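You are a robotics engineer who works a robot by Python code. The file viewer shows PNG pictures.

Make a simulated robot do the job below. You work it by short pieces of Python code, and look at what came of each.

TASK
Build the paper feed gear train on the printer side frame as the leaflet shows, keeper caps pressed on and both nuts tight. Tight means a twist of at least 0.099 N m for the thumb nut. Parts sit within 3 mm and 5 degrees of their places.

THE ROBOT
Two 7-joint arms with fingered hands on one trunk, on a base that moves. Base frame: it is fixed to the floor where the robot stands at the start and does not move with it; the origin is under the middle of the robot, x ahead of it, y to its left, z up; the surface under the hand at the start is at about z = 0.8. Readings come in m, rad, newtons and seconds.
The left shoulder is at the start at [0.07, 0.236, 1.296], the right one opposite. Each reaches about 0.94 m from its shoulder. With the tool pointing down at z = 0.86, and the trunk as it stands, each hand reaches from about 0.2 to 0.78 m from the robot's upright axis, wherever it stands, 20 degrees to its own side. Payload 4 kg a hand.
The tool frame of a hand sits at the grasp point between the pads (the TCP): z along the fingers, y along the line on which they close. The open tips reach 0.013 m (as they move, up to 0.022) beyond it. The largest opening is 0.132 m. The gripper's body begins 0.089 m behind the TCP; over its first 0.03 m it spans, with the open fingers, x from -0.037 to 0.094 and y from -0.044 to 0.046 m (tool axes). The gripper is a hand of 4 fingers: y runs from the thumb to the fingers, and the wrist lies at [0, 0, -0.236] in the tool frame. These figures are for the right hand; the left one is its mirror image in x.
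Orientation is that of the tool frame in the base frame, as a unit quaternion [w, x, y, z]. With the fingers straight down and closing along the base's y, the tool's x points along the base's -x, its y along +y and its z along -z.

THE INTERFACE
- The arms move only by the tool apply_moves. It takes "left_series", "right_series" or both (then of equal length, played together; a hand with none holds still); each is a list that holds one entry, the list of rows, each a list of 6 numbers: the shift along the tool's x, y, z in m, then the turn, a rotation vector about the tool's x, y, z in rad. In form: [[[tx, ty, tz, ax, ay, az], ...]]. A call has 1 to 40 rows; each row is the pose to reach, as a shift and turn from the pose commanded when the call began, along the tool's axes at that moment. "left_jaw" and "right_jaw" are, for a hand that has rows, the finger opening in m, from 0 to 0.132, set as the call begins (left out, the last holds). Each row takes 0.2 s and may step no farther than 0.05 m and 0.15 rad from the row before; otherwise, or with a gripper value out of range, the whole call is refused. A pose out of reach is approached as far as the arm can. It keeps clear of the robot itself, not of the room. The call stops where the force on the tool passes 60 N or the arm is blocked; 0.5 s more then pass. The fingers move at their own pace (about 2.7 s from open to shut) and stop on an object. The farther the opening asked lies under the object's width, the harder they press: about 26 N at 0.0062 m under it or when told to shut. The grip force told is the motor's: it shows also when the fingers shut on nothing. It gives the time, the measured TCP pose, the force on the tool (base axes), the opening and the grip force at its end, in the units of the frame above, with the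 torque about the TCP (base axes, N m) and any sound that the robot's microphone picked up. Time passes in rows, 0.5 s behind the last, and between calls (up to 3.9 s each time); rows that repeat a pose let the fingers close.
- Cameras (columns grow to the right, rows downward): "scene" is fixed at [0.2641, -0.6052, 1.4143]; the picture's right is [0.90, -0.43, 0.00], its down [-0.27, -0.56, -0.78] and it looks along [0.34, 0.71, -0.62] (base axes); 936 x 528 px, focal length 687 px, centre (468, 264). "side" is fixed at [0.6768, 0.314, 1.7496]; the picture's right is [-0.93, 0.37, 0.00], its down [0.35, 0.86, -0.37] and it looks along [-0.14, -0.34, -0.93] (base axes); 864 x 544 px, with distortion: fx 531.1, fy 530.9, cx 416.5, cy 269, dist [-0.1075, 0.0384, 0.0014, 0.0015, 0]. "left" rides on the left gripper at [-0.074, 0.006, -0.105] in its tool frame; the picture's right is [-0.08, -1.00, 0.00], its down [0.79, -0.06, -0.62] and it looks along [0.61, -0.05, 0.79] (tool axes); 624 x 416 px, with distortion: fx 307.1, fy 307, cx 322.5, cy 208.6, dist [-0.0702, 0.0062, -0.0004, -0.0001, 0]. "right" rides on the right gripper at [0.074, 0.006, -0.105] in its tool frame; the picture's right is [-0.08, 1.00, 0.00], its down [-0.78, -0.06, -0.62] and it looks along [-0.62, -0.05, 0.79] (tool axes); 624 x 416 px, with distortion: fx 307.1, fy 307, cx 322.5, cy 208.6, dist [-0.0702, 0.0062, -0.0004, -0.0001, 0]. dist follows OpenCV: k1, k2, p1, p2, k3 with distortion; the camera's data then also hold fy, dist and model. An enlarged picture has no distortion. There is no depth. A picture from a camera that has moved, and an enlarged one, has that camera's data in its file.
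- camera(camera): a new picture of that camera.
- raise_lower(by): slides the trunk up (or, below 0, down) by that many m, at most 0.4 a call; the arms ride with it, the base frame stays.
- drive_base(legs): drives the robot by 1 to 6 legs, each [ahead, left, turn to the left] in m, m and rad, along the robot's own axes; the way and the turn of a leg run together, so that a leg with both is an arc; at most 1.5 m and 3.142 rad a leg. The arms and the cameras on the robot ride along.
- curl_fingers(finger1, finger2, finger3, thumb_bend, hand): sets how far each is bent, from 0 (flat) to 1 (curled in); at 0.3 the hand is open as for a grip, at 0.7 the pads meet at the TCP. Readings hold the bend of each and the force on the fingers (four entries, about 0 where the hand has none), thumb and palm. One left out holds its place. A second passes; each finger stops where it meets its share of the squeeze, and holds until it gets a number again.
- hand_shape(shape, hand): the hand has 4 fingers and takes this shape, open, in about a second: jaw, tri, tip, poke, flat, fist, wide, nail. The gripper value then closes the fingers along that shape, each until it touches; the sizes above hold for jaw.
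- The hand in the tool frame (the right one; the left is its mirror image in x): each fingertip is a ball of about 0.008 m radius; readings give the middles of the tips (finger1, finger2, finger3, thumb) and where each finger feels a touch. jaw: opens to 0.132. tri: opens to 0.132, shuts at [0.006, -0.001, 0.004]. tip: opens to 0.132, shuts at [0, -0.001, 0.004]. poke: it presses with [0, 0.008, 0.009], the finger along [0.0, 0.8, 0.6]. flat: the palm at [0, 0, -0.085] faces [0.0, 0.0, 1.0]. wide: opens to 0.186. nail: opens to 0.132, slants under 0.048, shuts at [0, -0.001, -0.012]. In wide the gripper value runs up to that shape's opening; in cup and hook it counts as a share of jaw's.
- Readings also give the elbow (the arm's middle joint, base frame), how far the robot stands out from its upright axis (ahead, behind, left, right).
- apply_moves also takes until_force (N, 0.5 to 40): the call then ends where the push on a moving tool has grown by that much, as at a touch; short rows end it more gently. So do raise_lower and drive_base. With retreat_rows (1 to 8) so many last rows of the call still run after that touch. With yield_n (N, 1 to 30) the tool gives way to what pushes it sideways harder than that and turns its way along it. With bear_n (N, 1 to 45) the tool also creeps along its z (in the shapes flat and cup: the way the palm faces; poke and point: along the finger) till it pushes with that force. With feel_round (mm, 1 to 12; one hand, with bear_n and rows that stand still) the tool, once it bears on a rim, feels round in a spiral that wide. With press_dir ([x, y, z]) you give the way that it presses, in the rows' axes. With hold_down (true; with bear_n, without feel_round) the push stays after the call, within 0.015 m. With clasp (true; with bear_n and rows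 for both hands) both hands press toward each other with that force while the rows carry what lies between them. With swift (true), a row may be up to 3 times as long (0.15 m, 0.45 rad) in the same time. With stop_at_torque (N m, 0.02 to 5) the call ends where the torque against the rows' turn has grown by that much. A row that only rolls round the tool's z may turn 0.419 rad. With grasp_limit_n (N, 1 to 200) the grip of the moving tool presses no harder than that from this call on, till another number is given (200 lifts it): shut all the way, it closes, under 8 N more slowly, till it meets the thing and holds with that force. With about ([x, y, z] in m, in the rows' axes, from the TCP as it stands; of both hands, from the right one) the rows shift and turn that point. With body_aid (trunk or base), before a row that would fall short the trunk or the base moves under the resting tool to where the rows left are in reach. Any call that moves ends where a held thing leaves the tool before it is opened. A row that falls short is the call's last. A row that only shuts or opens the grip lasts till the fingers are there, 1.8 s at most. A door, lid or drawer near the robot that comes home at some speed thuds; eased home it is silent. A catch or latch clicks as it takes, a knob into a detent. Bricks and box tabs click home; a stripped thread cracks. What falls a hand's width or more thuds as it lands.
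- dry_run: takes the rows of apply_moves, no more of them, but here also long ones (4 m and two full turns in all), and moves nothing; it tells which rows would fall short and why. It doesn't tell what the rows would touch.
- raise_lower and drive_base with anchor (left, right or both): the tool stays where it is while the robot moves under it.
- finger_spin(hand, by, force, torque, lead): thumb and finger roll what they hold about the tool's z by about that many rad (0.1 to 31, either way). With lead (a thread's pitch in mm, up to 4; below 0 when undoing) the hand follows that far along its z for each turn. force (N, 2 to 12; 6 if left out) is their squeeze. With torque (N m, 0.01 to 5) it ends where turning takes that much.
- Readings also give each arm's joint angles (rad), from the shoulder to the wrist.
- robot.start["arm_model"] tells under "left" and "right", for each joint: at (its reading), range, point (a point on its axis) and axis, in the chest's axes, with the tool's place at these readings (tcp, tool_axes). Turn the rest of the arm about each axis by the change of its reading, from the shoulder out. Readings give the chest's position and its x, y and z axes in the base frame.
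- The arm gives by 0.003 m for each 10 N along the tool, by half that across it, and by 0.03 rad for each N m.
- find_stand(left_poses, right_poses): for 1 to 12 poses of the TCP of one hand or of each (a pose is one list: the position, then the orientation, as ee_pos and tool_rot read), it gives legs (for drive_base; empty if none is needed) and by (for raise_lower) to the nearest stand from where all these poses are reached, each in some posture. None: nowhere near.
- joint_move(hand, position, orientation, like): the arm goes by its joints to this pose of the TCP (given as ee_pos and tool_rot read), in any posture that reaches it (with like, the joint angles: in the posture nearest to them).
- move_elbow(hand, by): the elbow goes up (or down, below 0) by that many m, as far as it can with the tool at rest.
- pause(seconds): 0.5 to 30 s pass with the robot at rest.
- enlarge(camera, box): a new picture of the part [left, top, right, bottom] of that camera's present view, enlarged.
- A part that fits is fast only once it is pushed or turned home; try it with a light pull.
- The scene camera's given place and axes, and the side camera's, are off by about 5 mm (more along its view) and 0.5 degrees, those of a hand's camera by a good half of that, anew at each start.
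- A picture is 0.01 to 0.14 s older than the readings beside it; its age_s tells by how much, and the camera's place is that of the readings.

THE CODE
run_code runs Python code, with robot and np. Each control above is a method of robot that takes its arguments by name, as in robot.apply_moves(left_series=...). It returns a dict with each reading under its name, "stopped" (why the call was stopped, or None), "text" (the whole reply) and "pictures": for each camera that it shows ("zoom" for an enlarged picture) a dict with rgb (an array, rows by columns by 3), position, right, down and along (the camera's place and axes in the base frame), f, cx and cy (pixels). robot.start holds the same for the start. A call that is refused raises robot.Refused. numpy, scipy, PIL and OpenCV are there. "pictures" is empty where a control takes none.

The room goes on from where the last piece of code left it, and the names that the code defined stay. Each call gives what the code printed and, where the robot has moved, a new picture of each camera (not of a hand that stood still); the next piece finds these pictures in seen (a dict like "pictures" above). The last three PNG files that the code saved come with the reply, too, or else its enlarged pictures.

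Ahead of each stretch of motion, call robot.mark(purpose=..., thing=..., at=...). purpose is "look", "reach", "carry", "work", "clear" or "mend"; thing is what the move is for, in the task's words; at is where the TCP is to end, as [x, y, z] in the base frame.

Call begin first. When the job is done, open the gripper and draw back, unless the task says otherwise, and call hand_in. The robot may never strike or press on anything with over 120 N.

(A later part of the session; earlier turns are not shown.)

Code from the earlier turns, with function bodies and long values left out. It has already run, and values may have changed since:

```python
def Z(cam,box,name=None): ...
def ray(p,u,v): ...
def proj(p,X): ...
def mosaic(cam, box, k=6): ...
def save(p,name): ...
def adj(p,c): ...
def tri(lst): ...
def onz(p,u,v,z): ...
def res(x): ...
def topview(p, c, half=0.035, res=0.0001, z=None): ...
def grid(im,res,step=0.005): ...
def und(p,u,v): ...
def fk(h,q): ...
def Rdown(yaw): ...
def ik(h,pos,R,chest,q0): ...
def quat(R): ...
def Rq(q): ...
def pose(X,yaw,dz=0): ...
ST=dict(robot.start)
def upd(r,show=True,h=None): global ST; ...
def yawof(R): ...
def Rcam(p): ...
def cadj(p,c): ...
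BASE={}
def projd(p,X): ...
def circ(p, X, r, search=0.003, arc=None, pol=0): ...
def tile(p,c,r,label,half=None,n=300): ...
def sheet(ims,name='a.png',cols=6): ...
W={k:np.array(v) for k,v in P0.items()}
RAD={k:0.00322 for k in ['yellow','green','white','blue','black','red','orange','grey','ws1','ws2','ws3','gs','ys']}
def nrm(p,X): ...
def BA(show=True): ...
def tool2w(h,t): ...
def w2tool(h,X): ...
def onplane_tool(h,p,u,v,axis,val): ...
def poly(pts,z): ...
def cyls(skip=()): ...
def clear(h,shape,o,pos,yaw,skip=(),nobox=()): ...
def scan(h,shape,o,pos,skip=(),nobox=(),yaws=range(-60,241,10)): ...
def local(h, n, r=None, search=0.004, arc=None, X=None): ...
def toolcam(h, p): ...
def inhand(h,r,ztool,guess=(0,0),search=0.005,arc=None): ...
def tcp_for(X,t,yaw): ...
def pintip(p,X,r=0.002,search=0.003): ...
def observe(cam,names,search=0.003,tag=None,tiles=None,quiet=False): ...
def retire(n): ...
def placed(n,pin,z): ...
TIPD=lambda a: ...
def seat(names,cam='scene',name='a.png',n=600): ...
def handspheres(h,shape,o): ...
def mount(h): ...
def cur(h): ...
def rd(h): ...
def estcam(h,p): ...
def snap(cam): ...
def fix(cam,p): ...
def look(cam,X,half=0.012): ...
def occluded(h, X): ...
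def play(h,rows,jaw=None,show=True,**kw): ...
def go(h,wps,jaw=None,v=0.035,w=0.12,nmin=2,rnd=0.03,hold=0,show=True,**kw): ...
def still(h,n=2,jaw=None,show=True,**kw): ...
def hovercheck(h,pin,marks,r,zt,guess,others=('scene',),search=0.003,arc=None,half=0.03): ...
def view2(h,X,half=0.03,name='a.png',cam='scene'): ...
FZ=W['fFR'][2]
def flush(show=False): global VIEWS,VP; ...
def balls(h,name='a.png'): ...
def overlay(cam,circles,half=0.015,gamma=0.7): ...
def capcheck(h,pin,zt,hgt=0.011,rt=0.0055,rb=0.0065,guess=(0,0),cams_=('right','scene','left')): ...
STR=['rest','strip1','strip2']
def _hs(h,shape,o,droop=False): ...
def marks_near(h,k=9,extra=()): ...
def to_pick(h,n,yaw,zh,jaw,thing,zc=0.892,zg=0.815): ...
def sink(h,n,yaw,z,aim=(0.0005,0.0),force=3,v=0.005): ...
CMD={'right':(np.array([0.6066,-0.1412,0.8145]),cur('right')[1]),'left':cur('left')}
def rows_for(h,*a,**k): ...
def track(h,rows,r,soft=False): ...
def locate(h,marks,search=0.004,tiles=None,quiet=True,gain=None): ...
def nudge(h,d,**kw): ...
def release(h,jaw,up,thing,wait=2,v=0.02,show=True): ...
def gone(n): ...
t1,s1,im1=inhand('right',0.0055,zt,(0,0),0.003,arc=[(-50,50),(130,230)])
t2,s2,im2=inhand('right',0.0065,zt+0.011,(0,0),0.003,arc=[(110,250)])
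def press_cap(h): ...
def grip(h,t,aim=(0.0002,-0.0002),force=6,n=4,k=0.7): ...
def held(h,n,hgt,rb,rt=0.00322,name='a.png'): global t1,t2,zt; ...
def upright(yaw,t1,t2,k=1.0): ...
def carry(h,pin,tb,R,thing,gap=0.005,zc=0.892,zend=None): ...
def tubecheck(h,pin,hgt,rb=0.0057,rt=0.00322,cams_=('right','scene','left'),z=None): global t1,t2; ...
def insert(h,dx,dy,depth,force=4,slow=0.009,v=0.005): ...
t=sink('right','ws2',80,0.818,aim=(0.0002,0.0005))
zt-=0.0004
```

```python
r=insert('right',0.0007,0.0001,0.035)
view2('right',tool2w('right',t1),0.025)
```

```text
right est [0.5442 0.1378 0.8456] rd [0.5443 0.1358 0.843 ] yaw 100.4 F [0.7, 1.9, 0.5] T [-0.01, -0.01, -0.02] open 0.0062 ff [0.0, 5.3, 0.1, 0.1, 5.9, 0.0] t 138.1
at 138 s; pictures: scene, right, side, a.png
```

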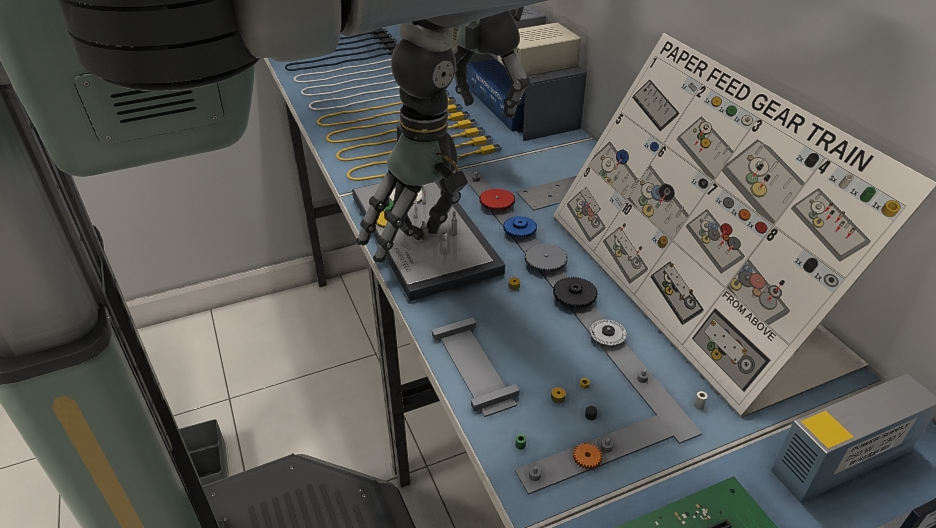

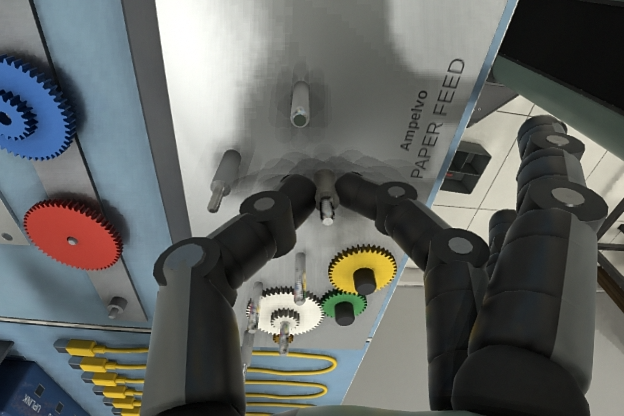

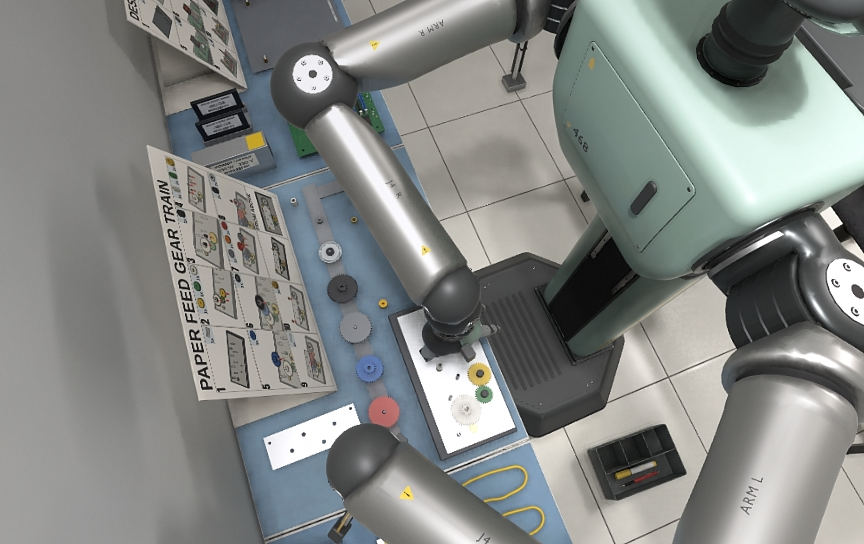

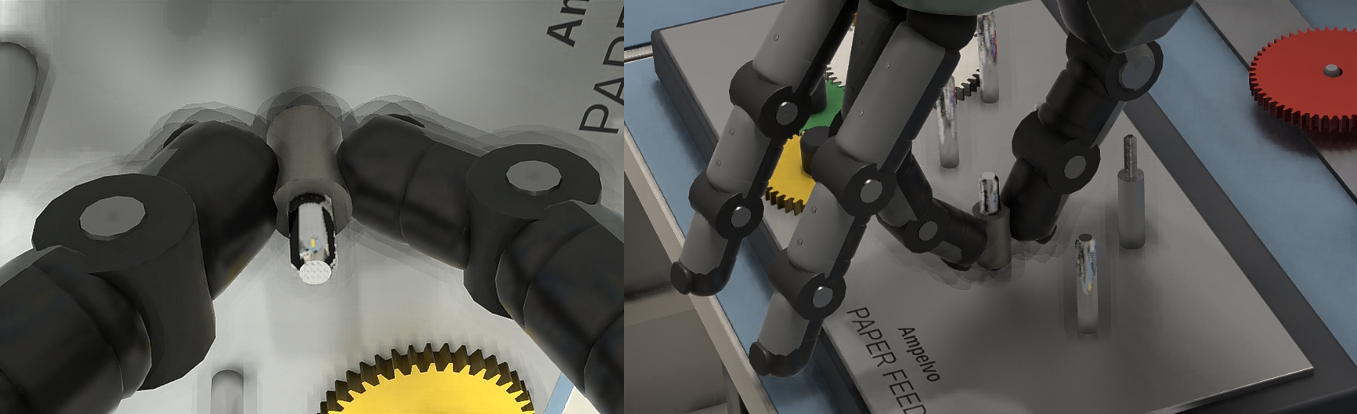

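```python
release('right',0.02,0.046,'white spacer')
W['ws2']=np.r_[W['pO'][:2],FZ+0.018]
RAD['peg1']=RAD['peg2']=0.0019
to_pick('right','ws3',30,0.842,0.024,'white spacer',zg=0.818)
view2('right',W['ws3'],0.04,cam='side')
```

```text
right est [0.5442 0.1378 0.8916] rd [0.5453 0.1356 0.8905] yaw 100.4 F [0.8, -0.4, -0.1] T [0.0, 0.02, -0.02] open 0.0181 ff [0.0, 0.0, 0.0, 0.1, 0.1, 0.0] t 141.3
right est [ 0.7126 -0.2539  0.842 ] rd [ 0.7139 -0.2556  0.8409] yaw 30.1 F [0.8, -0.3, 0.4] T [-0.02, 0.06, -0.03] open 0.0215 ff [0.0, 0.0, 0.0, 0.0, 0.1, 0.0] t 145.5
 locate ['ws3', 'ys'] pos [ 0.7125 -0.2549  0.8415] seen-aim mm [-0.1 -0.9 -0.5] rot [-1.4 -1.3  1.2] gain 0.74
ws3 in tool [-0.0005  0.0008  0.0243]
at 146 s; pictures: scene, right, side, a.png
```

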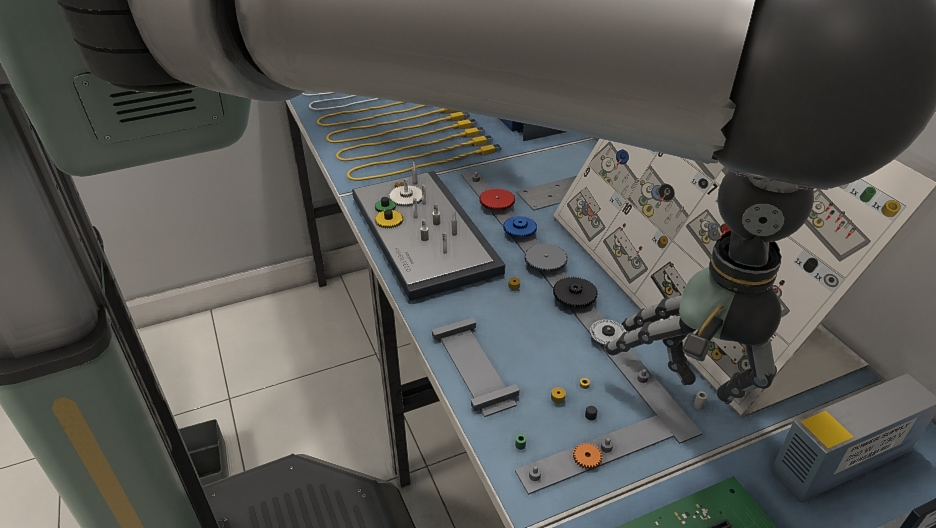

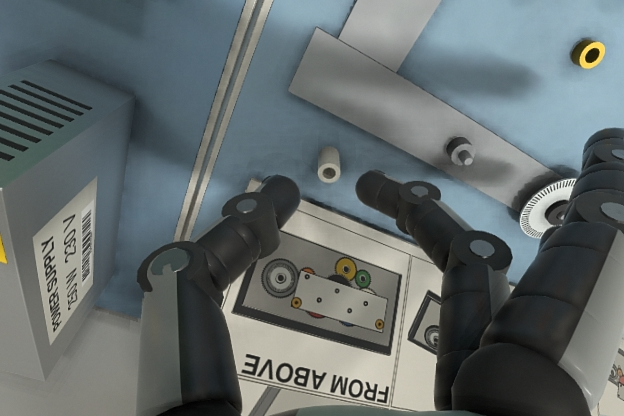

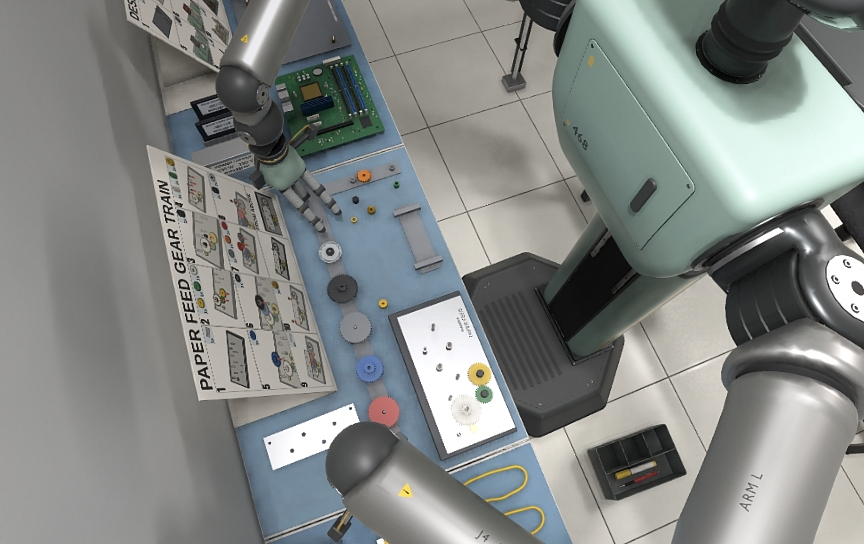

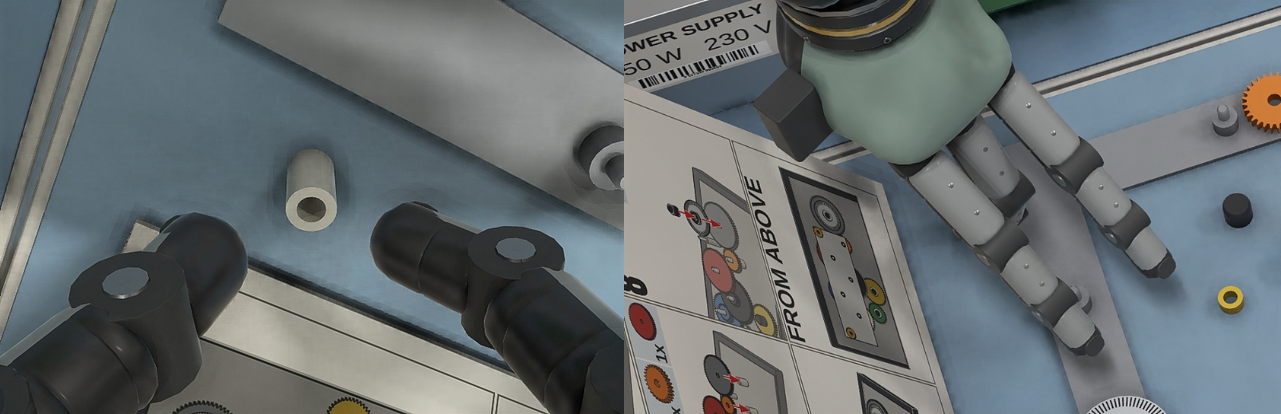

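```python
_locate3=locate
def locate(h,marks,**k):
    marks=[n for n in marks if not occluded(h,W[n])]
    if len(marks)<2: print(' (too few marks to locate)'); return None
    return _locate3(h,marks,**k)
def sink(h,n,yaw,z,aim=(0.0003,0.0),force=3,v=0.005,arc=None):
    tg=tcp_for(W[n],[aim[0],aim[1],0],yaw); p0,_=cur(h)
    r=go(h,[([tg[0],tg[1],p0[2]-0.45*(p0[2]-z)],yaw),([tg[0],tg[1],z],yaw)],v=v,rnd=0.004,until_force=force)
    d=locate(h,marks_near(h)); t=w2tool(h,W[n])
    t_,s,_=inhand(h,RAD[n],t[2],t[:2],0.002,arc)
    print(n,'in tool',t,'direct',t_,round(s,1),'tips',ST[h+'_fingertips']); return t if d is not None else t_
t=sink('right','ws3',30,0.818,aim=(0.0002,0.0))
grip('right',t,aim=(0.0002,0.0)); held('right','ws3',0.018,0.0057)
```

```text
right est [ 0.7128 -0.2538  0.818 ] rd [ 0.7125 -0.2544  0.8168] yaw 30.1 F [-0.5, -0.3, -0.7] T [0.0, -0.01, -0.02] open 0.0215 ff [0.0, 0.0, 0.0, 0.0, 0.0, 0.0] t 147.0
 (too few marks to locate)
ws3 in tool [0.0002 0.     0.0008] direct [-0.0006 -0.0004  0.0008] 10.4 tips [[0.0227, 0.1019, -0.0118], [0.0, 0.0203, 0.0065], [-0.0228, 0.1022, -0.0123], [0.0003, -0.0218, 0.0036]]
right est [ 0.7134 -0.2538  0.818 ] rd [ 0.7125 -0.2544  0.817 ] yaw 30.1 F [0.3, -0.1, -1.0] T [-0.01, 0.04, 0.02] open 0.0082 ff [0.0, 5.0, 0.0, 0.1, 5.0, 0.0] t 149.0
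 tips [[0.0228, 0.0845, 0.0007], [-0.0003, 0.0119, 0.0048], [-0.0235, 0.0853, 0.0008], [-0.0005, -0.0132, 0.0028]]
 (too few marks to locate)
was [0.0008 0.0003 0.0008] top [-0.0014 -0.0001  0.0008] 9.5 bottom [-0.0014 -0.0007  0.0188] 9.2
at 149 s; pictures: scene, right, side, a.png
```

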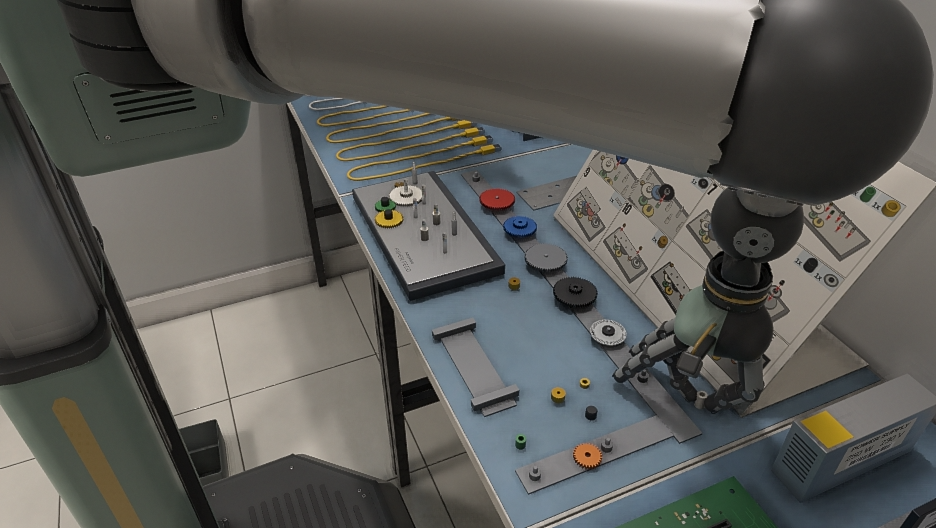

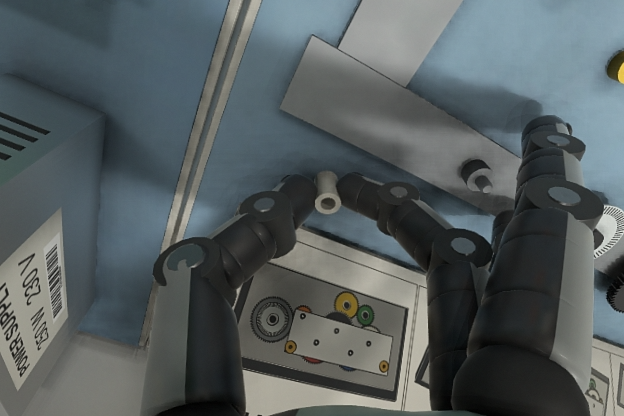

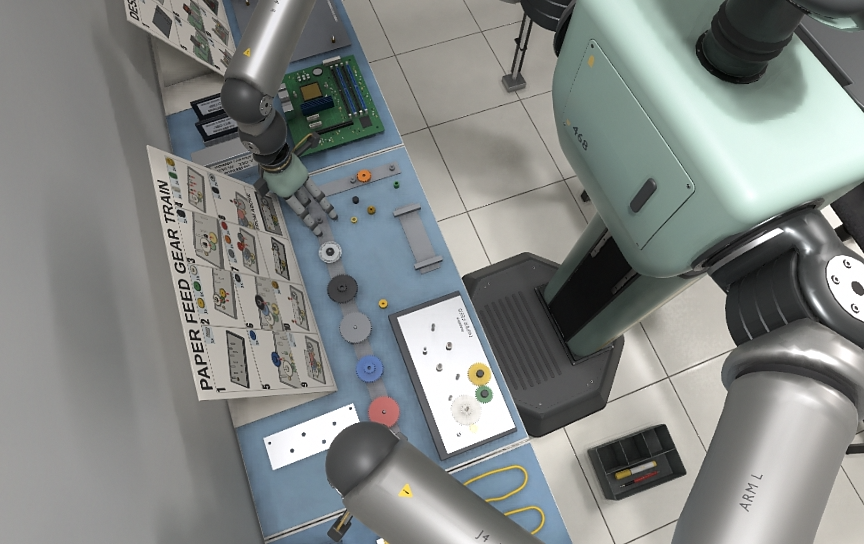

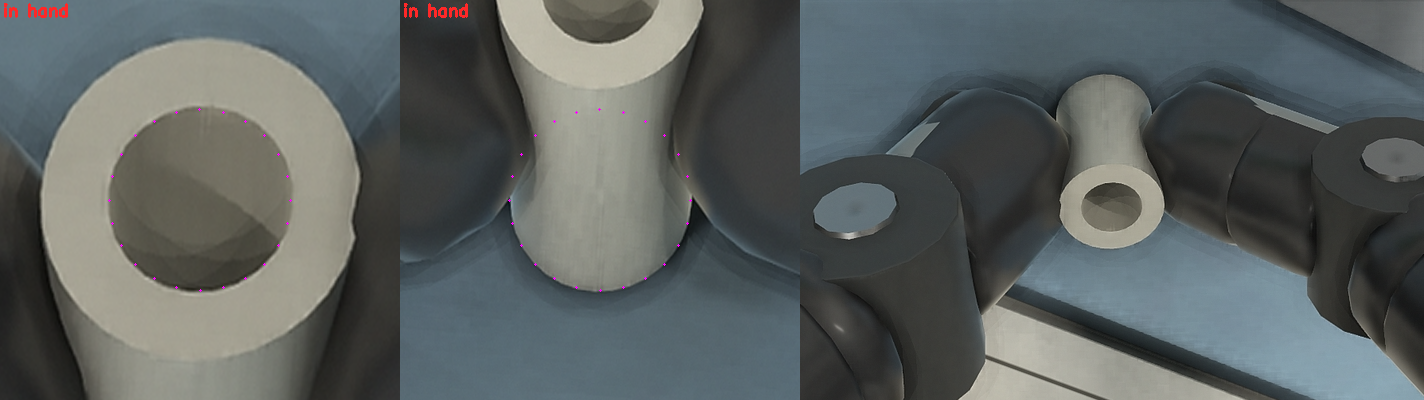

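```python
def tri2(h,Xh,r,cam='scene',search=0.003,wz=0.003):
    oh=fix(h,BASE[h])['position']; snap(cam); p=look(cam,Xh,max(0.012,1.5*r))
    if p is None: return Xh,0
    c,s=circ(p,Xh,r,search); A=np.zeros((3,3)); b=np.zeros(3)
    for o,x in((oh,Xh),(p['position'],c)):
        d=(x-o)/np.linalg.norm(x-o); Pm=np.eye(3)-np.outer(d,d); A+=Pm; b+=Pm@o
    A[2,2]+=wz; b[2]+=wz*Xh[2]; return np.linalg.solve(A,b),s
def tubecheck(h,pin,hgt,rb=0.0057,rt=0.00322,cams_=('right','scene','left'),tri=True):
    global t1,t2,zt
    locate(h,[n for n in marks_near(h,10) if n!=pin])
    t1,s1,_=inhand(h,rt,zt,t1[:2],0.003)
    if tri:
        X,s=tri2(h,tool2w(h,t1),rt); z=w2tool(h,X)[2]; print('triangulated z',round(z,4),'was',round(zt,4),'score',round(s,1))
        if s>5.5 and abs(z-zt)<0.003: zt=z; t1,s1,_=inhand(h,rt,zt,t1[:2],0.003)
    t2,s2,_=inhand(h,rb,zt+hgt,t1[:2],0.003,arc=[(110,250)] if h=='right' else [(-70,70)])
    a,b=tool2w(h,t1)-W[pin],tool2w(h,t2)-W[pin]
    print('top',t1,round(s1,1),'bottom',t2,round(s2,1),'top-pin',np.round(a*1000,2),'bottom-pin',np.round(b*1000,2),'by aim',np.round((CMD[h][0]+CMD[h][1]@t2-W[pin])*1000,2))
    cs=[(tool2w(h,t2),rb),(W[pin],0.002),(tool2w(h,t1),rt)]
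    save(np.hstack([overlay(c,cs,half=max(0.015,hgt*1.3)) for c in cams_]),'a.png'); return b
gone('ws3'); zt=-0.0005; t1=t1+[0.0009,0,-0.0013]; t2=t2+[0.0008,0,-0.0013]
carry('right','pE',t2,upright(70,t1,t2),'white spacer',zend=0.846)
e=tubecheck('right','pE',0.018)
```

```text
right est [0.5577 0.0967 0.8787] rd [0.5581 0.0959 0.8766] yaw 70.0 F [0.1, -0.8, 0.7] T [-0.03, 0.0, -0.03] open 0.0081 ff [0.0, 4.9, 0.1, 0.1, 4.8, 0.1] t 153.5
 locate ['sR', 'pR', 'pK', 'nutA', 'pB', 'blue', 'grey', 'pW'] pos [0.5585 0.0965 0.8777] seen-aim mm [ 0.8 -0.2 -1. ] rot [-4.5 -0.7 -0.1] gain 0.72
triangulated z -0.0019 was -0.0005 score 7.9
top [ 0.0003  0.     -0.0019] 8.3 bottom [-0.0001 -0.0006  0.0161] 6.7 top-pin [ 0.46 -0.98 23.38] bottom-pin [ 0.62 -0.77  5.36] by aim [ 0.38 -0.66  5.65]
at 154 s; pictures: scene, right, side, a.png
```

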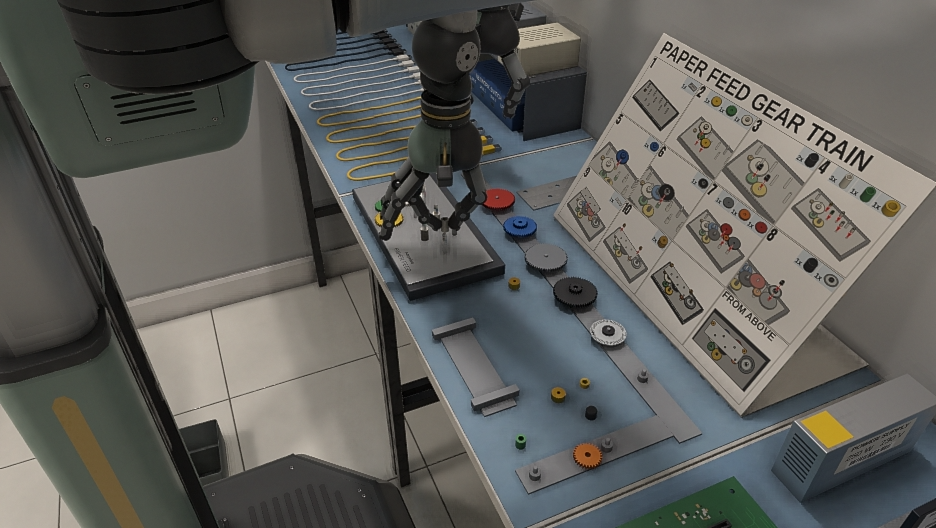

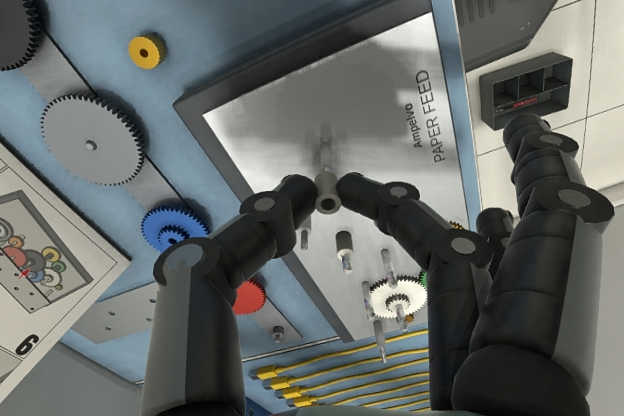

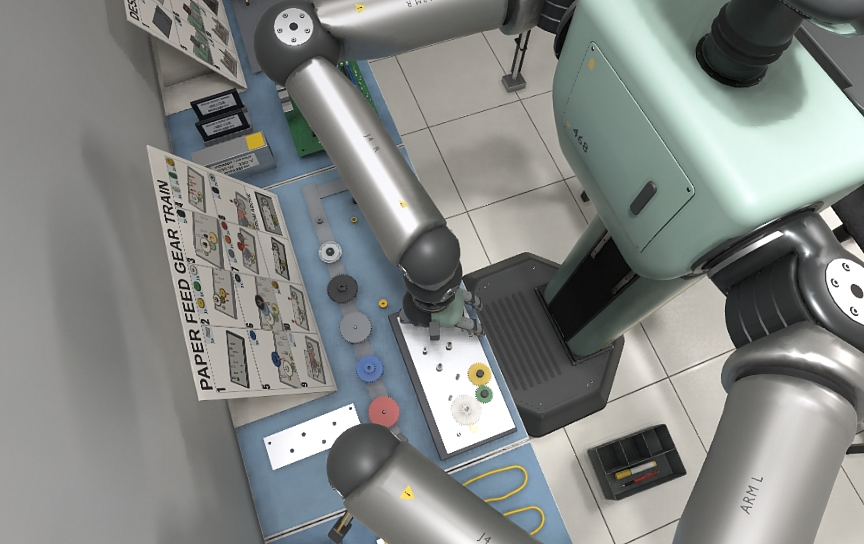

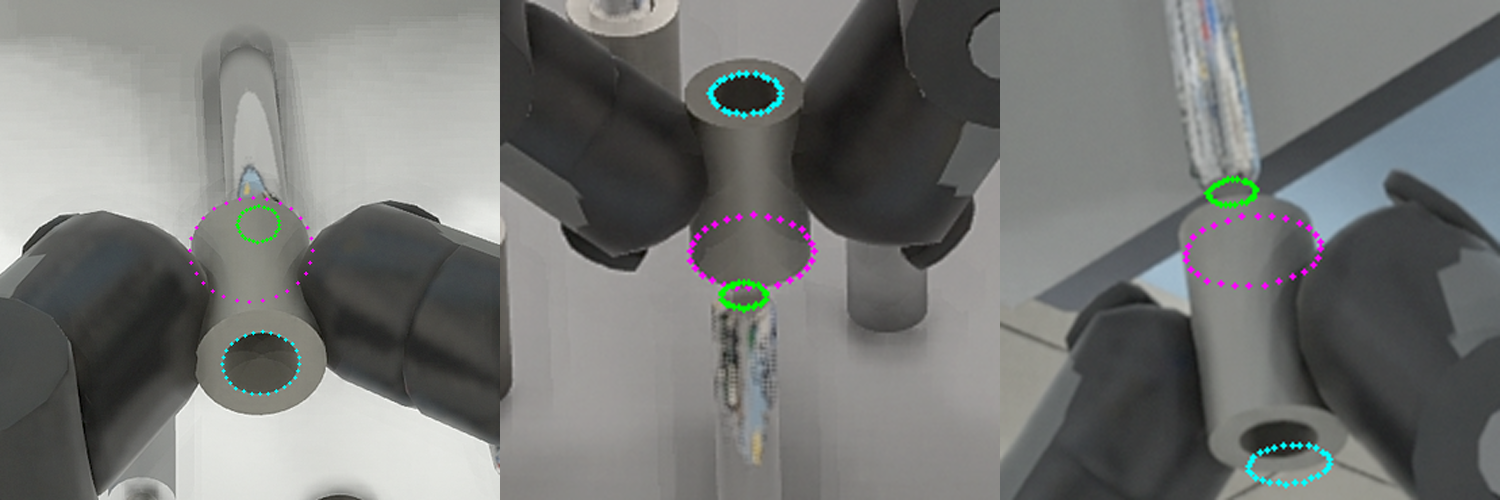

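```python
X,s=tri2('right',tool2w('right',t1),0.00322,'left',0.005); print(np.round((X-W['pE'])*1000,2),s,w2tool('right',X))
r=insert('right',-0.0008,-0.0001,0.034)
view2('right',tool2w('right',t1),0.025)
```

```text
[ 0.86  0.13 21.8 ] 7.73264741897583 [-0.0009 -0.     -0.0003]
right est [0.5575 0.0964 0.844 ] rd [0.5575 0.0959 0.8441] yaw 70.0 F [1.0, -1.4, 0.9] T [-0.02, -0.01, -0.02] open 0.0082 ff [0.0, 5.2, 0.1, 0.0, 5.9, 0.1] t 156.1
at 156 s; pictures: scene, right, side, a.png
```

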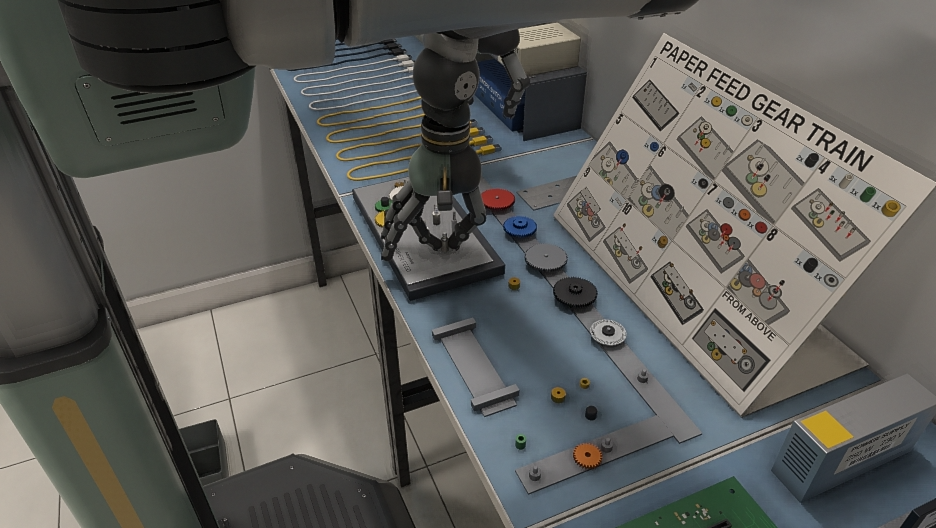

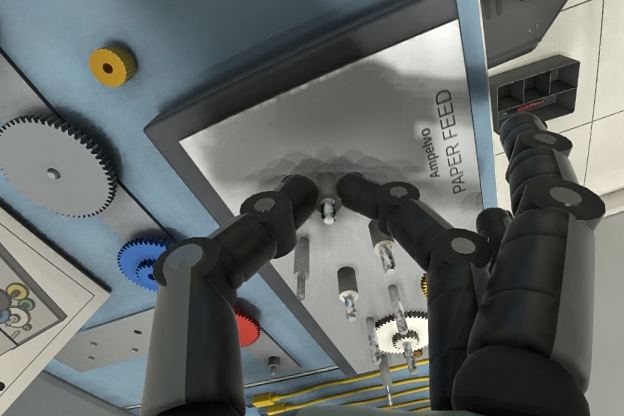

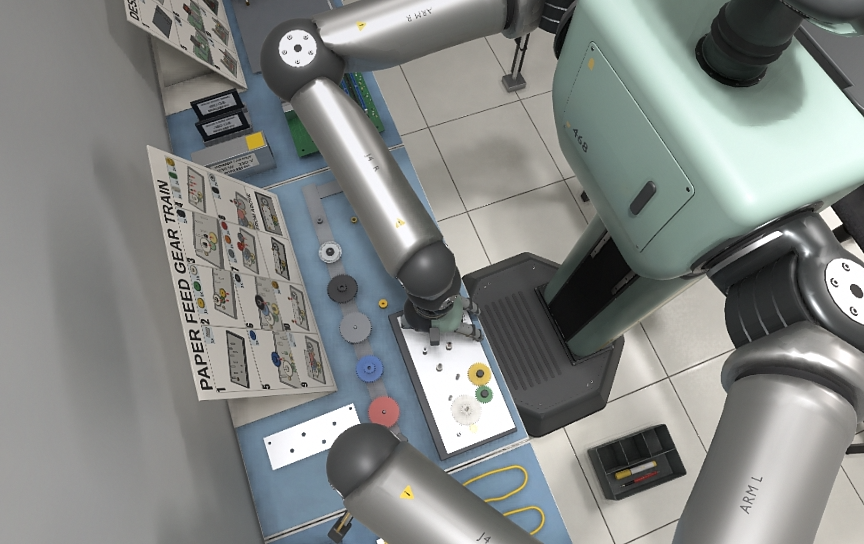

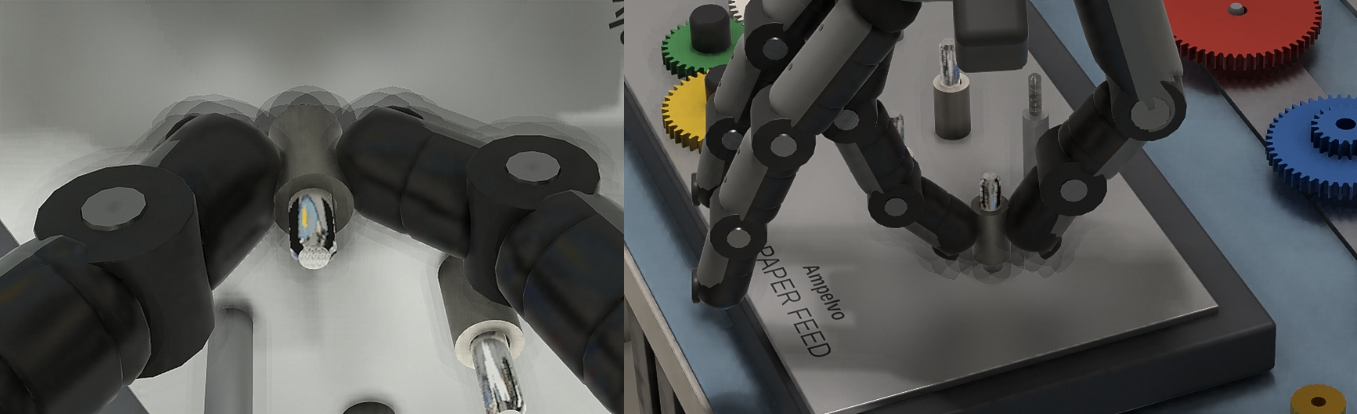

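```python
release('right',0.021,0.048,'white spacer')
W['ws3']=np.r_[W['pE'][:2],FZ+0.018]
X=W['gs']; scan('right','tip',0.024,[X[0],X[1],0.815],['gs'],STR,yaws=range(50,125,5))
X=W['pK']; scan('right','tip',0.018,[X[0],X[1],0.847],['pK'],['fplate','base'],yaws=range(60,125,5))
to_pick('right','gs',95,0.838,0.024,'green spacer',zg=0.815)
t=sink('right','gs',95,0.8148,aim=(0.0002,0.0))
grip('right',t,aim=(0.0002,0.0)); held('right','gs',0.012,0.0057)
```

```text
right est [0.5575 0.0964 0.892 ] rd [0.5563 0.0958 0.892 ] yaw 70.0 F [-0.1, 0.3, 0.2] T [0.0, 0.0, 0.01] open 0.0202 ff [0.0, 0.0, 0.0, 0.0, 0.0, 0.0] t 159.3
right tip 50:12 55:16 60:22 65:24 70:24 75:26 80:27 85:28 90:30 95:32 100:34 105:35 110:35 115:34 120:34
right tip 60:2pR 65:4pR 70:4 75:4cap1 80:4cap1 85:4 90:5 95:5 100:5 105:6 110:6 115:5 120:3pB
right est [ 0.5066 -0.2146  0.838 ] rd [ 0.5054 -0.2163  0.8383] yaw 95.0 F [0.1, 0.2, 0.0] T [0.0, 0.03, 0.02] open 0.0227 ff [0.0, 0.1, 0.0, 0.0, 0.1, 0.0] t 162.8
 locate ['gs', 'orange', 'nutB', 'cap2', 'ys', 'black'] pos [ 0.5058 -0.2145  0.8383] seen-aim mm [-0.8  0.1  0.3] rot [ 3.8  0.4 -0.5] gain 0.67
gs in tool [ 0.0003 -0.0008  0.027 ]
right est [ 0.5066 -0.2144  0.8148] rd [ 0.5079 -0.2152  0.8147] yaw 95.0 F [0.0, -0.1, -0.1] T [-0.01, 0.01, 0.03] open 0.0227 ff [0.0, 0.1, 0.1, 0.0, 0.0, 0.0] t 164.3
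 locate ['gs', 'orange', 'cap2', 'ys'] pos [ 0.5077 -0.2132  0.8155] seen-aim mm [1.1 1.2 0.7] rot [ 1.9  0.2 -0.5] gain 0.42
gs in tool [0.0013 0.0012 0.0042] direct [0.0013 0.0012 0.0042] 10.5 tips [[0.023, 0.1017, -0.01], [0.0, 0.0202, 0.0068], [-0.0228, 0.1023, -0.0109], [0.0, -0.0218, 0.004]]
right est [ 0.5066 -0.2145  0.8151] rd [ 0.5079 -0.215   0.8162] yaw 95.0 F [0.4, 0.2, -0.3] T [-0.03, -0.03, 0.01] open 0.007 ff [0.0, 5.9, 0.0, 0.1, 5.8, 0.0] t 166.4
 tips [[0.023, 0.0884, -0.0013], [-0.0001, 0.0106, 0.006], [-0.0227, 0.085, 0.0009], [-0.0002, -0.0137, 0.0032]]
 locate ['orange', 'cap2', 'ys'] pos [ 0.5069 -0.2143  0.8155] seen-aim mm [0.3 0.2 0.4] rot [-0.1 -0.1 -1.6] gain 0.31
was [0.0003 0.0003 0.0042] top [ 0.     -0.0008  0.0042] 10.3 bottom [-0.0001 -0.0013  0.0162] 4.8
at 166 s; pictures: scene, right, side, a.png
```

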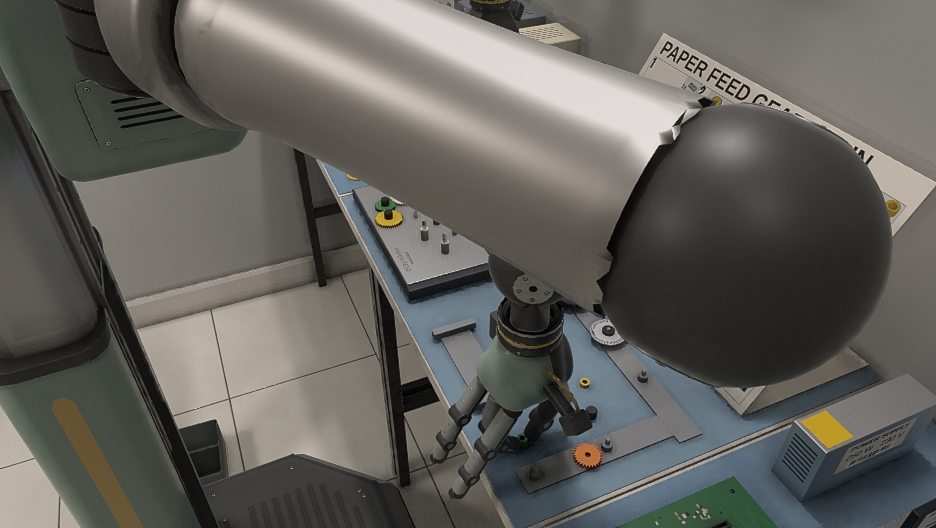

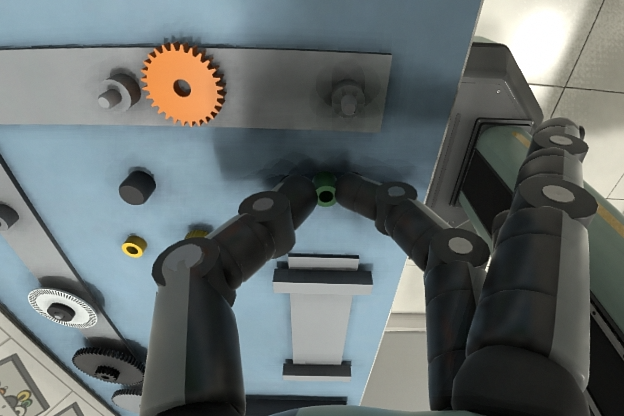

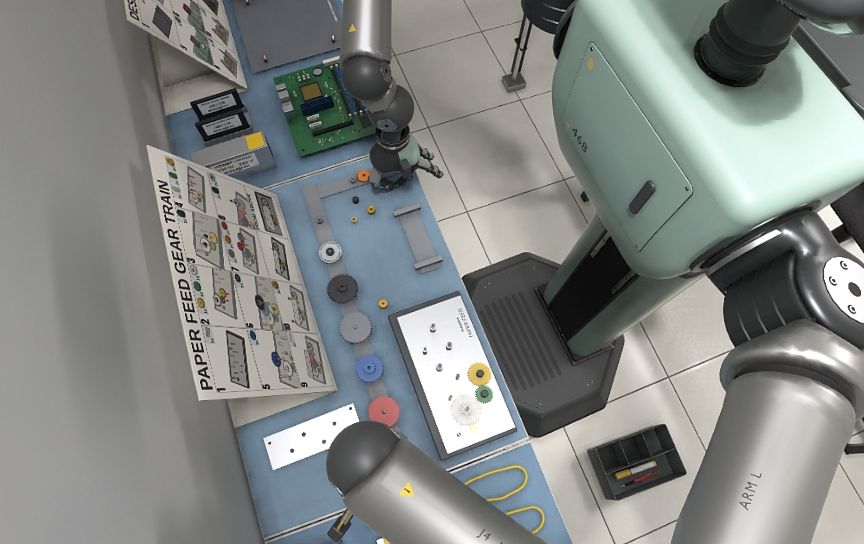

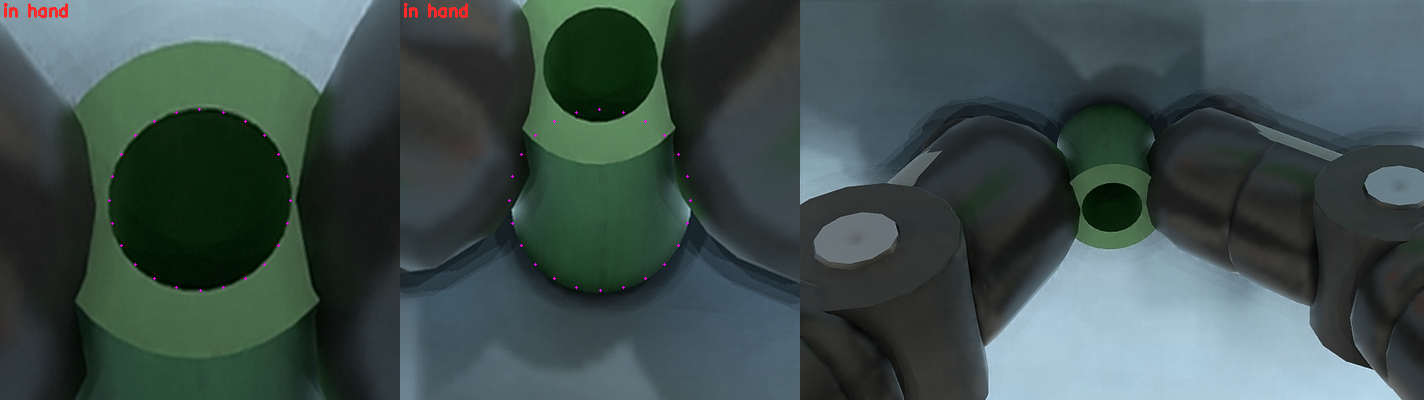

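```python
def tubecheck(h,pin,hgt,rb=0.0057,rt=0.00322,cams_=('right','scene','left'),tri=True):
    global t1,t2,zt
    locate(h,[n for n in marks_near(h,10) if n!=pin])
    t1,s1,_=inhand(h,rt,zt,t1[:2],0.003)
    if tri:
        for cam in ('scene','left' if h=='right' else 'right'):
            X,s=tri2(h,tool2w(h,t1),rt,cam,0.004); z=w2tool(h,X)[2]; print(cam,'triangulated z',round(z,4),'was',round(zt,4),'score',round(s,1))
        if s>6.5 and abs(z-zt)<0.002: zt=z; t1,s1,_=inhand(h,rt,zt,t1[:2],0.003)
    t2,s2,_=inhand(h,rb,zt+hgt,t1[:2],0.002,arc=[(110,250)] if h=='right' else [(-70,70)])
    a,b=tool2w(h,t1)-W[pin],tool2w(h,t2)-W[pin]
    print('top',t1,round(s1,1),'bottom',t2,round(s2,1),'top-pin',np.round(a*1000,2),'bottom-pin',np.round(b*1000,2),'by aim',np.round((CMD[h][0]+CMD[h][1]@t2-W[pin])*1000,2))
    cs=[(tool2w(h,t2),rb),(W[pin],0.002),(tool2w(h,t1),rt)]
    save(np.hstack([overlay(c,cs,half=max(0.015,hgt*1.3)) for c in cams_]),'a.png'); return b
gone('gs')
carry('right','pK',t2,upright(100,t1,t2,0.8),'green spacer',zend=0.847)
e=tubecheck('right','pK',0.012)
```

```text
right est [0.5522 0.1934 0.8774] rd [0.5511 0.1924 0.8761] yaw 100.2 F [0.4, 0.8, 1.0] T [-0.01, -0.04, 0.0] open 0.0068 ff [0.1, 5.5, 0.0, 0.1, 5.5, 0.0] t 171.5
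 locate ['pR', 'pW', 'sR', 'sL', 'mot', 'red'] pos [0.5509 0.1931 0.8764] seen-aim mm [-1.2 -0.3 -1. ] rot [-2.7  1.3  4.4] gain 0.70
scene triangulated z 0.0028 was 0.0042 score 5.9
left triangulated z 0.0064 was 0.0042 score 4.5
top [ 0.0001 -0.0009  0.0042] 6.1 bottom [ 0.     -0.0014  0.0162] 11.3 top-pin [-1.27 -0.4  15.99] bottom-pin [-1.11 -0.47  3.98] by aim [-0.72 -0.37  4.29]
at 171 s; pictures: scene, right, side, a.png
```

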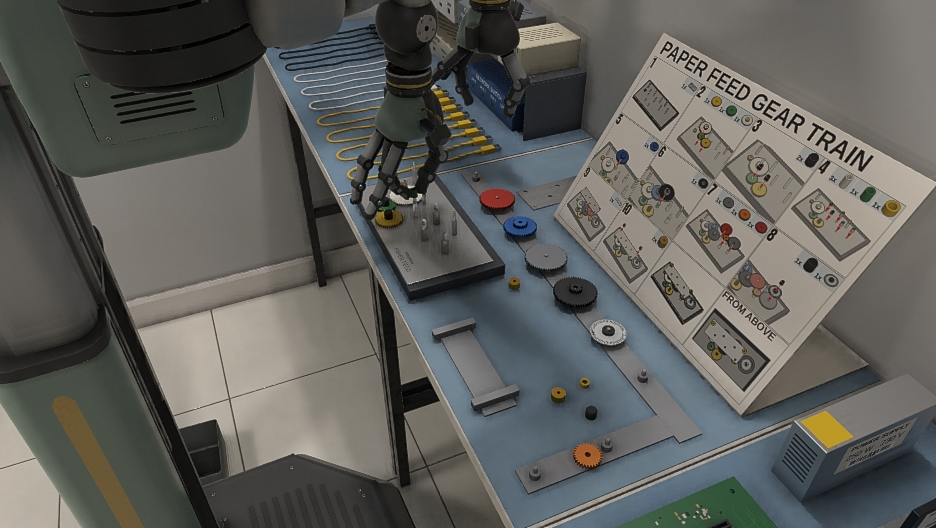

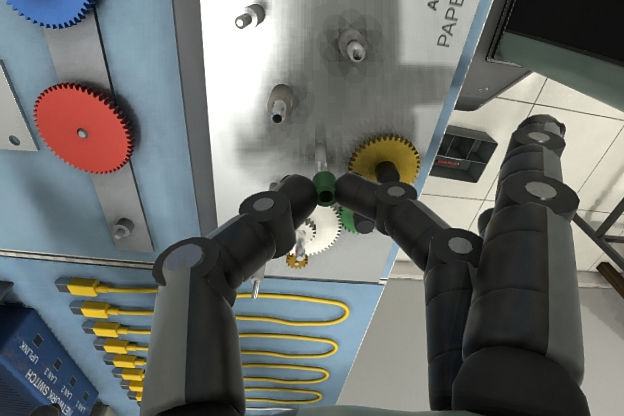

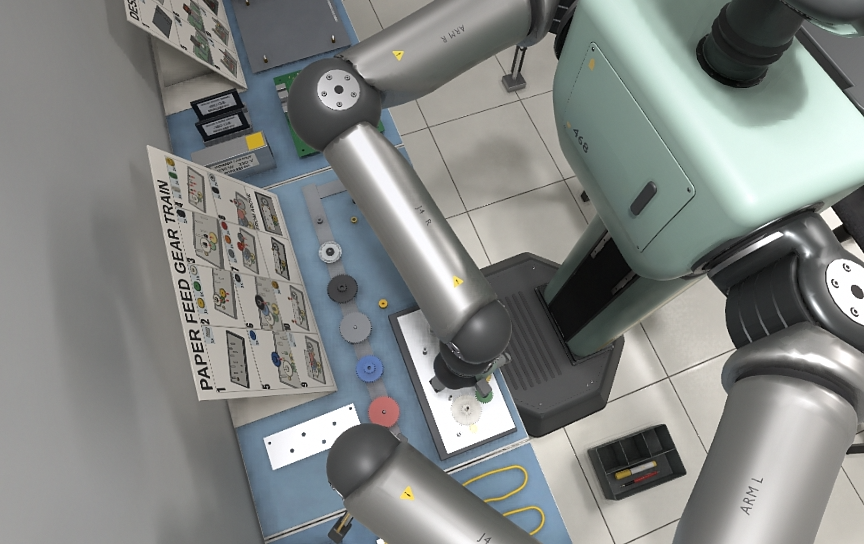

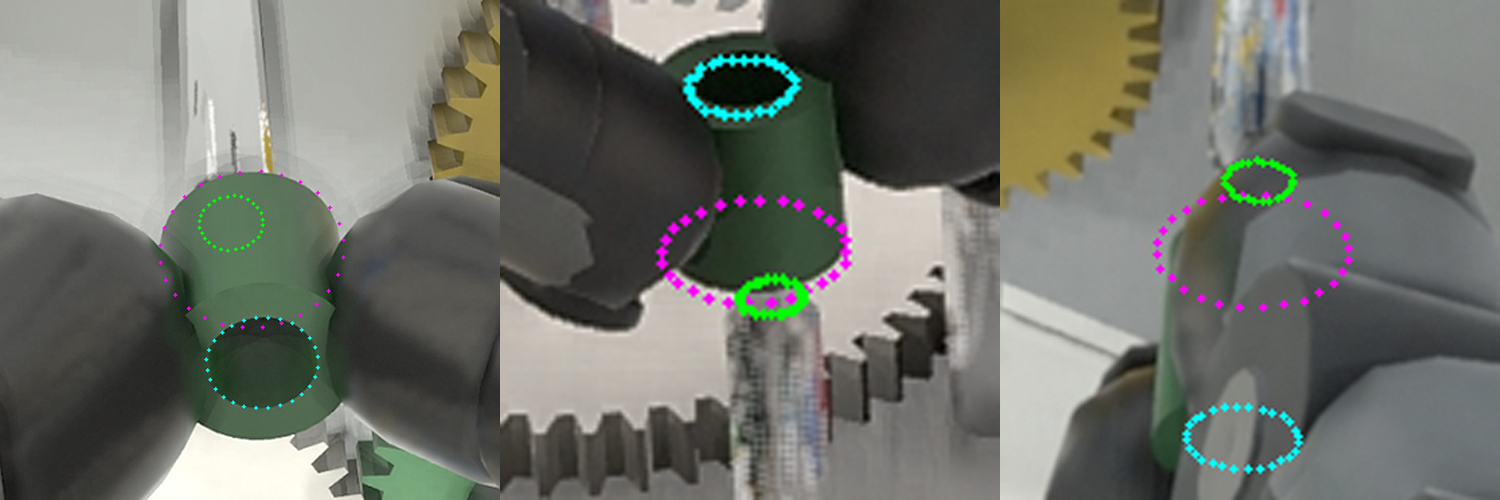

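```python
r=insert('right',0.0008,0.0005,0.030)
view2('right',tool2w('right',t1),0.025)
```

```text
right est [0.5521 0.1937 0.8467] rd [0.5523 0.1934 0.8465] yaw 100.2 F [0.3, 0.0, 0.7] T [0.03, -0.03, 0.03] open 0.0068 ff [0.1, 5.6, 0.0, 0.1, 5.7, 0.0] t 173.8
at 174 s; pictures: scene, right, side, a.png
```

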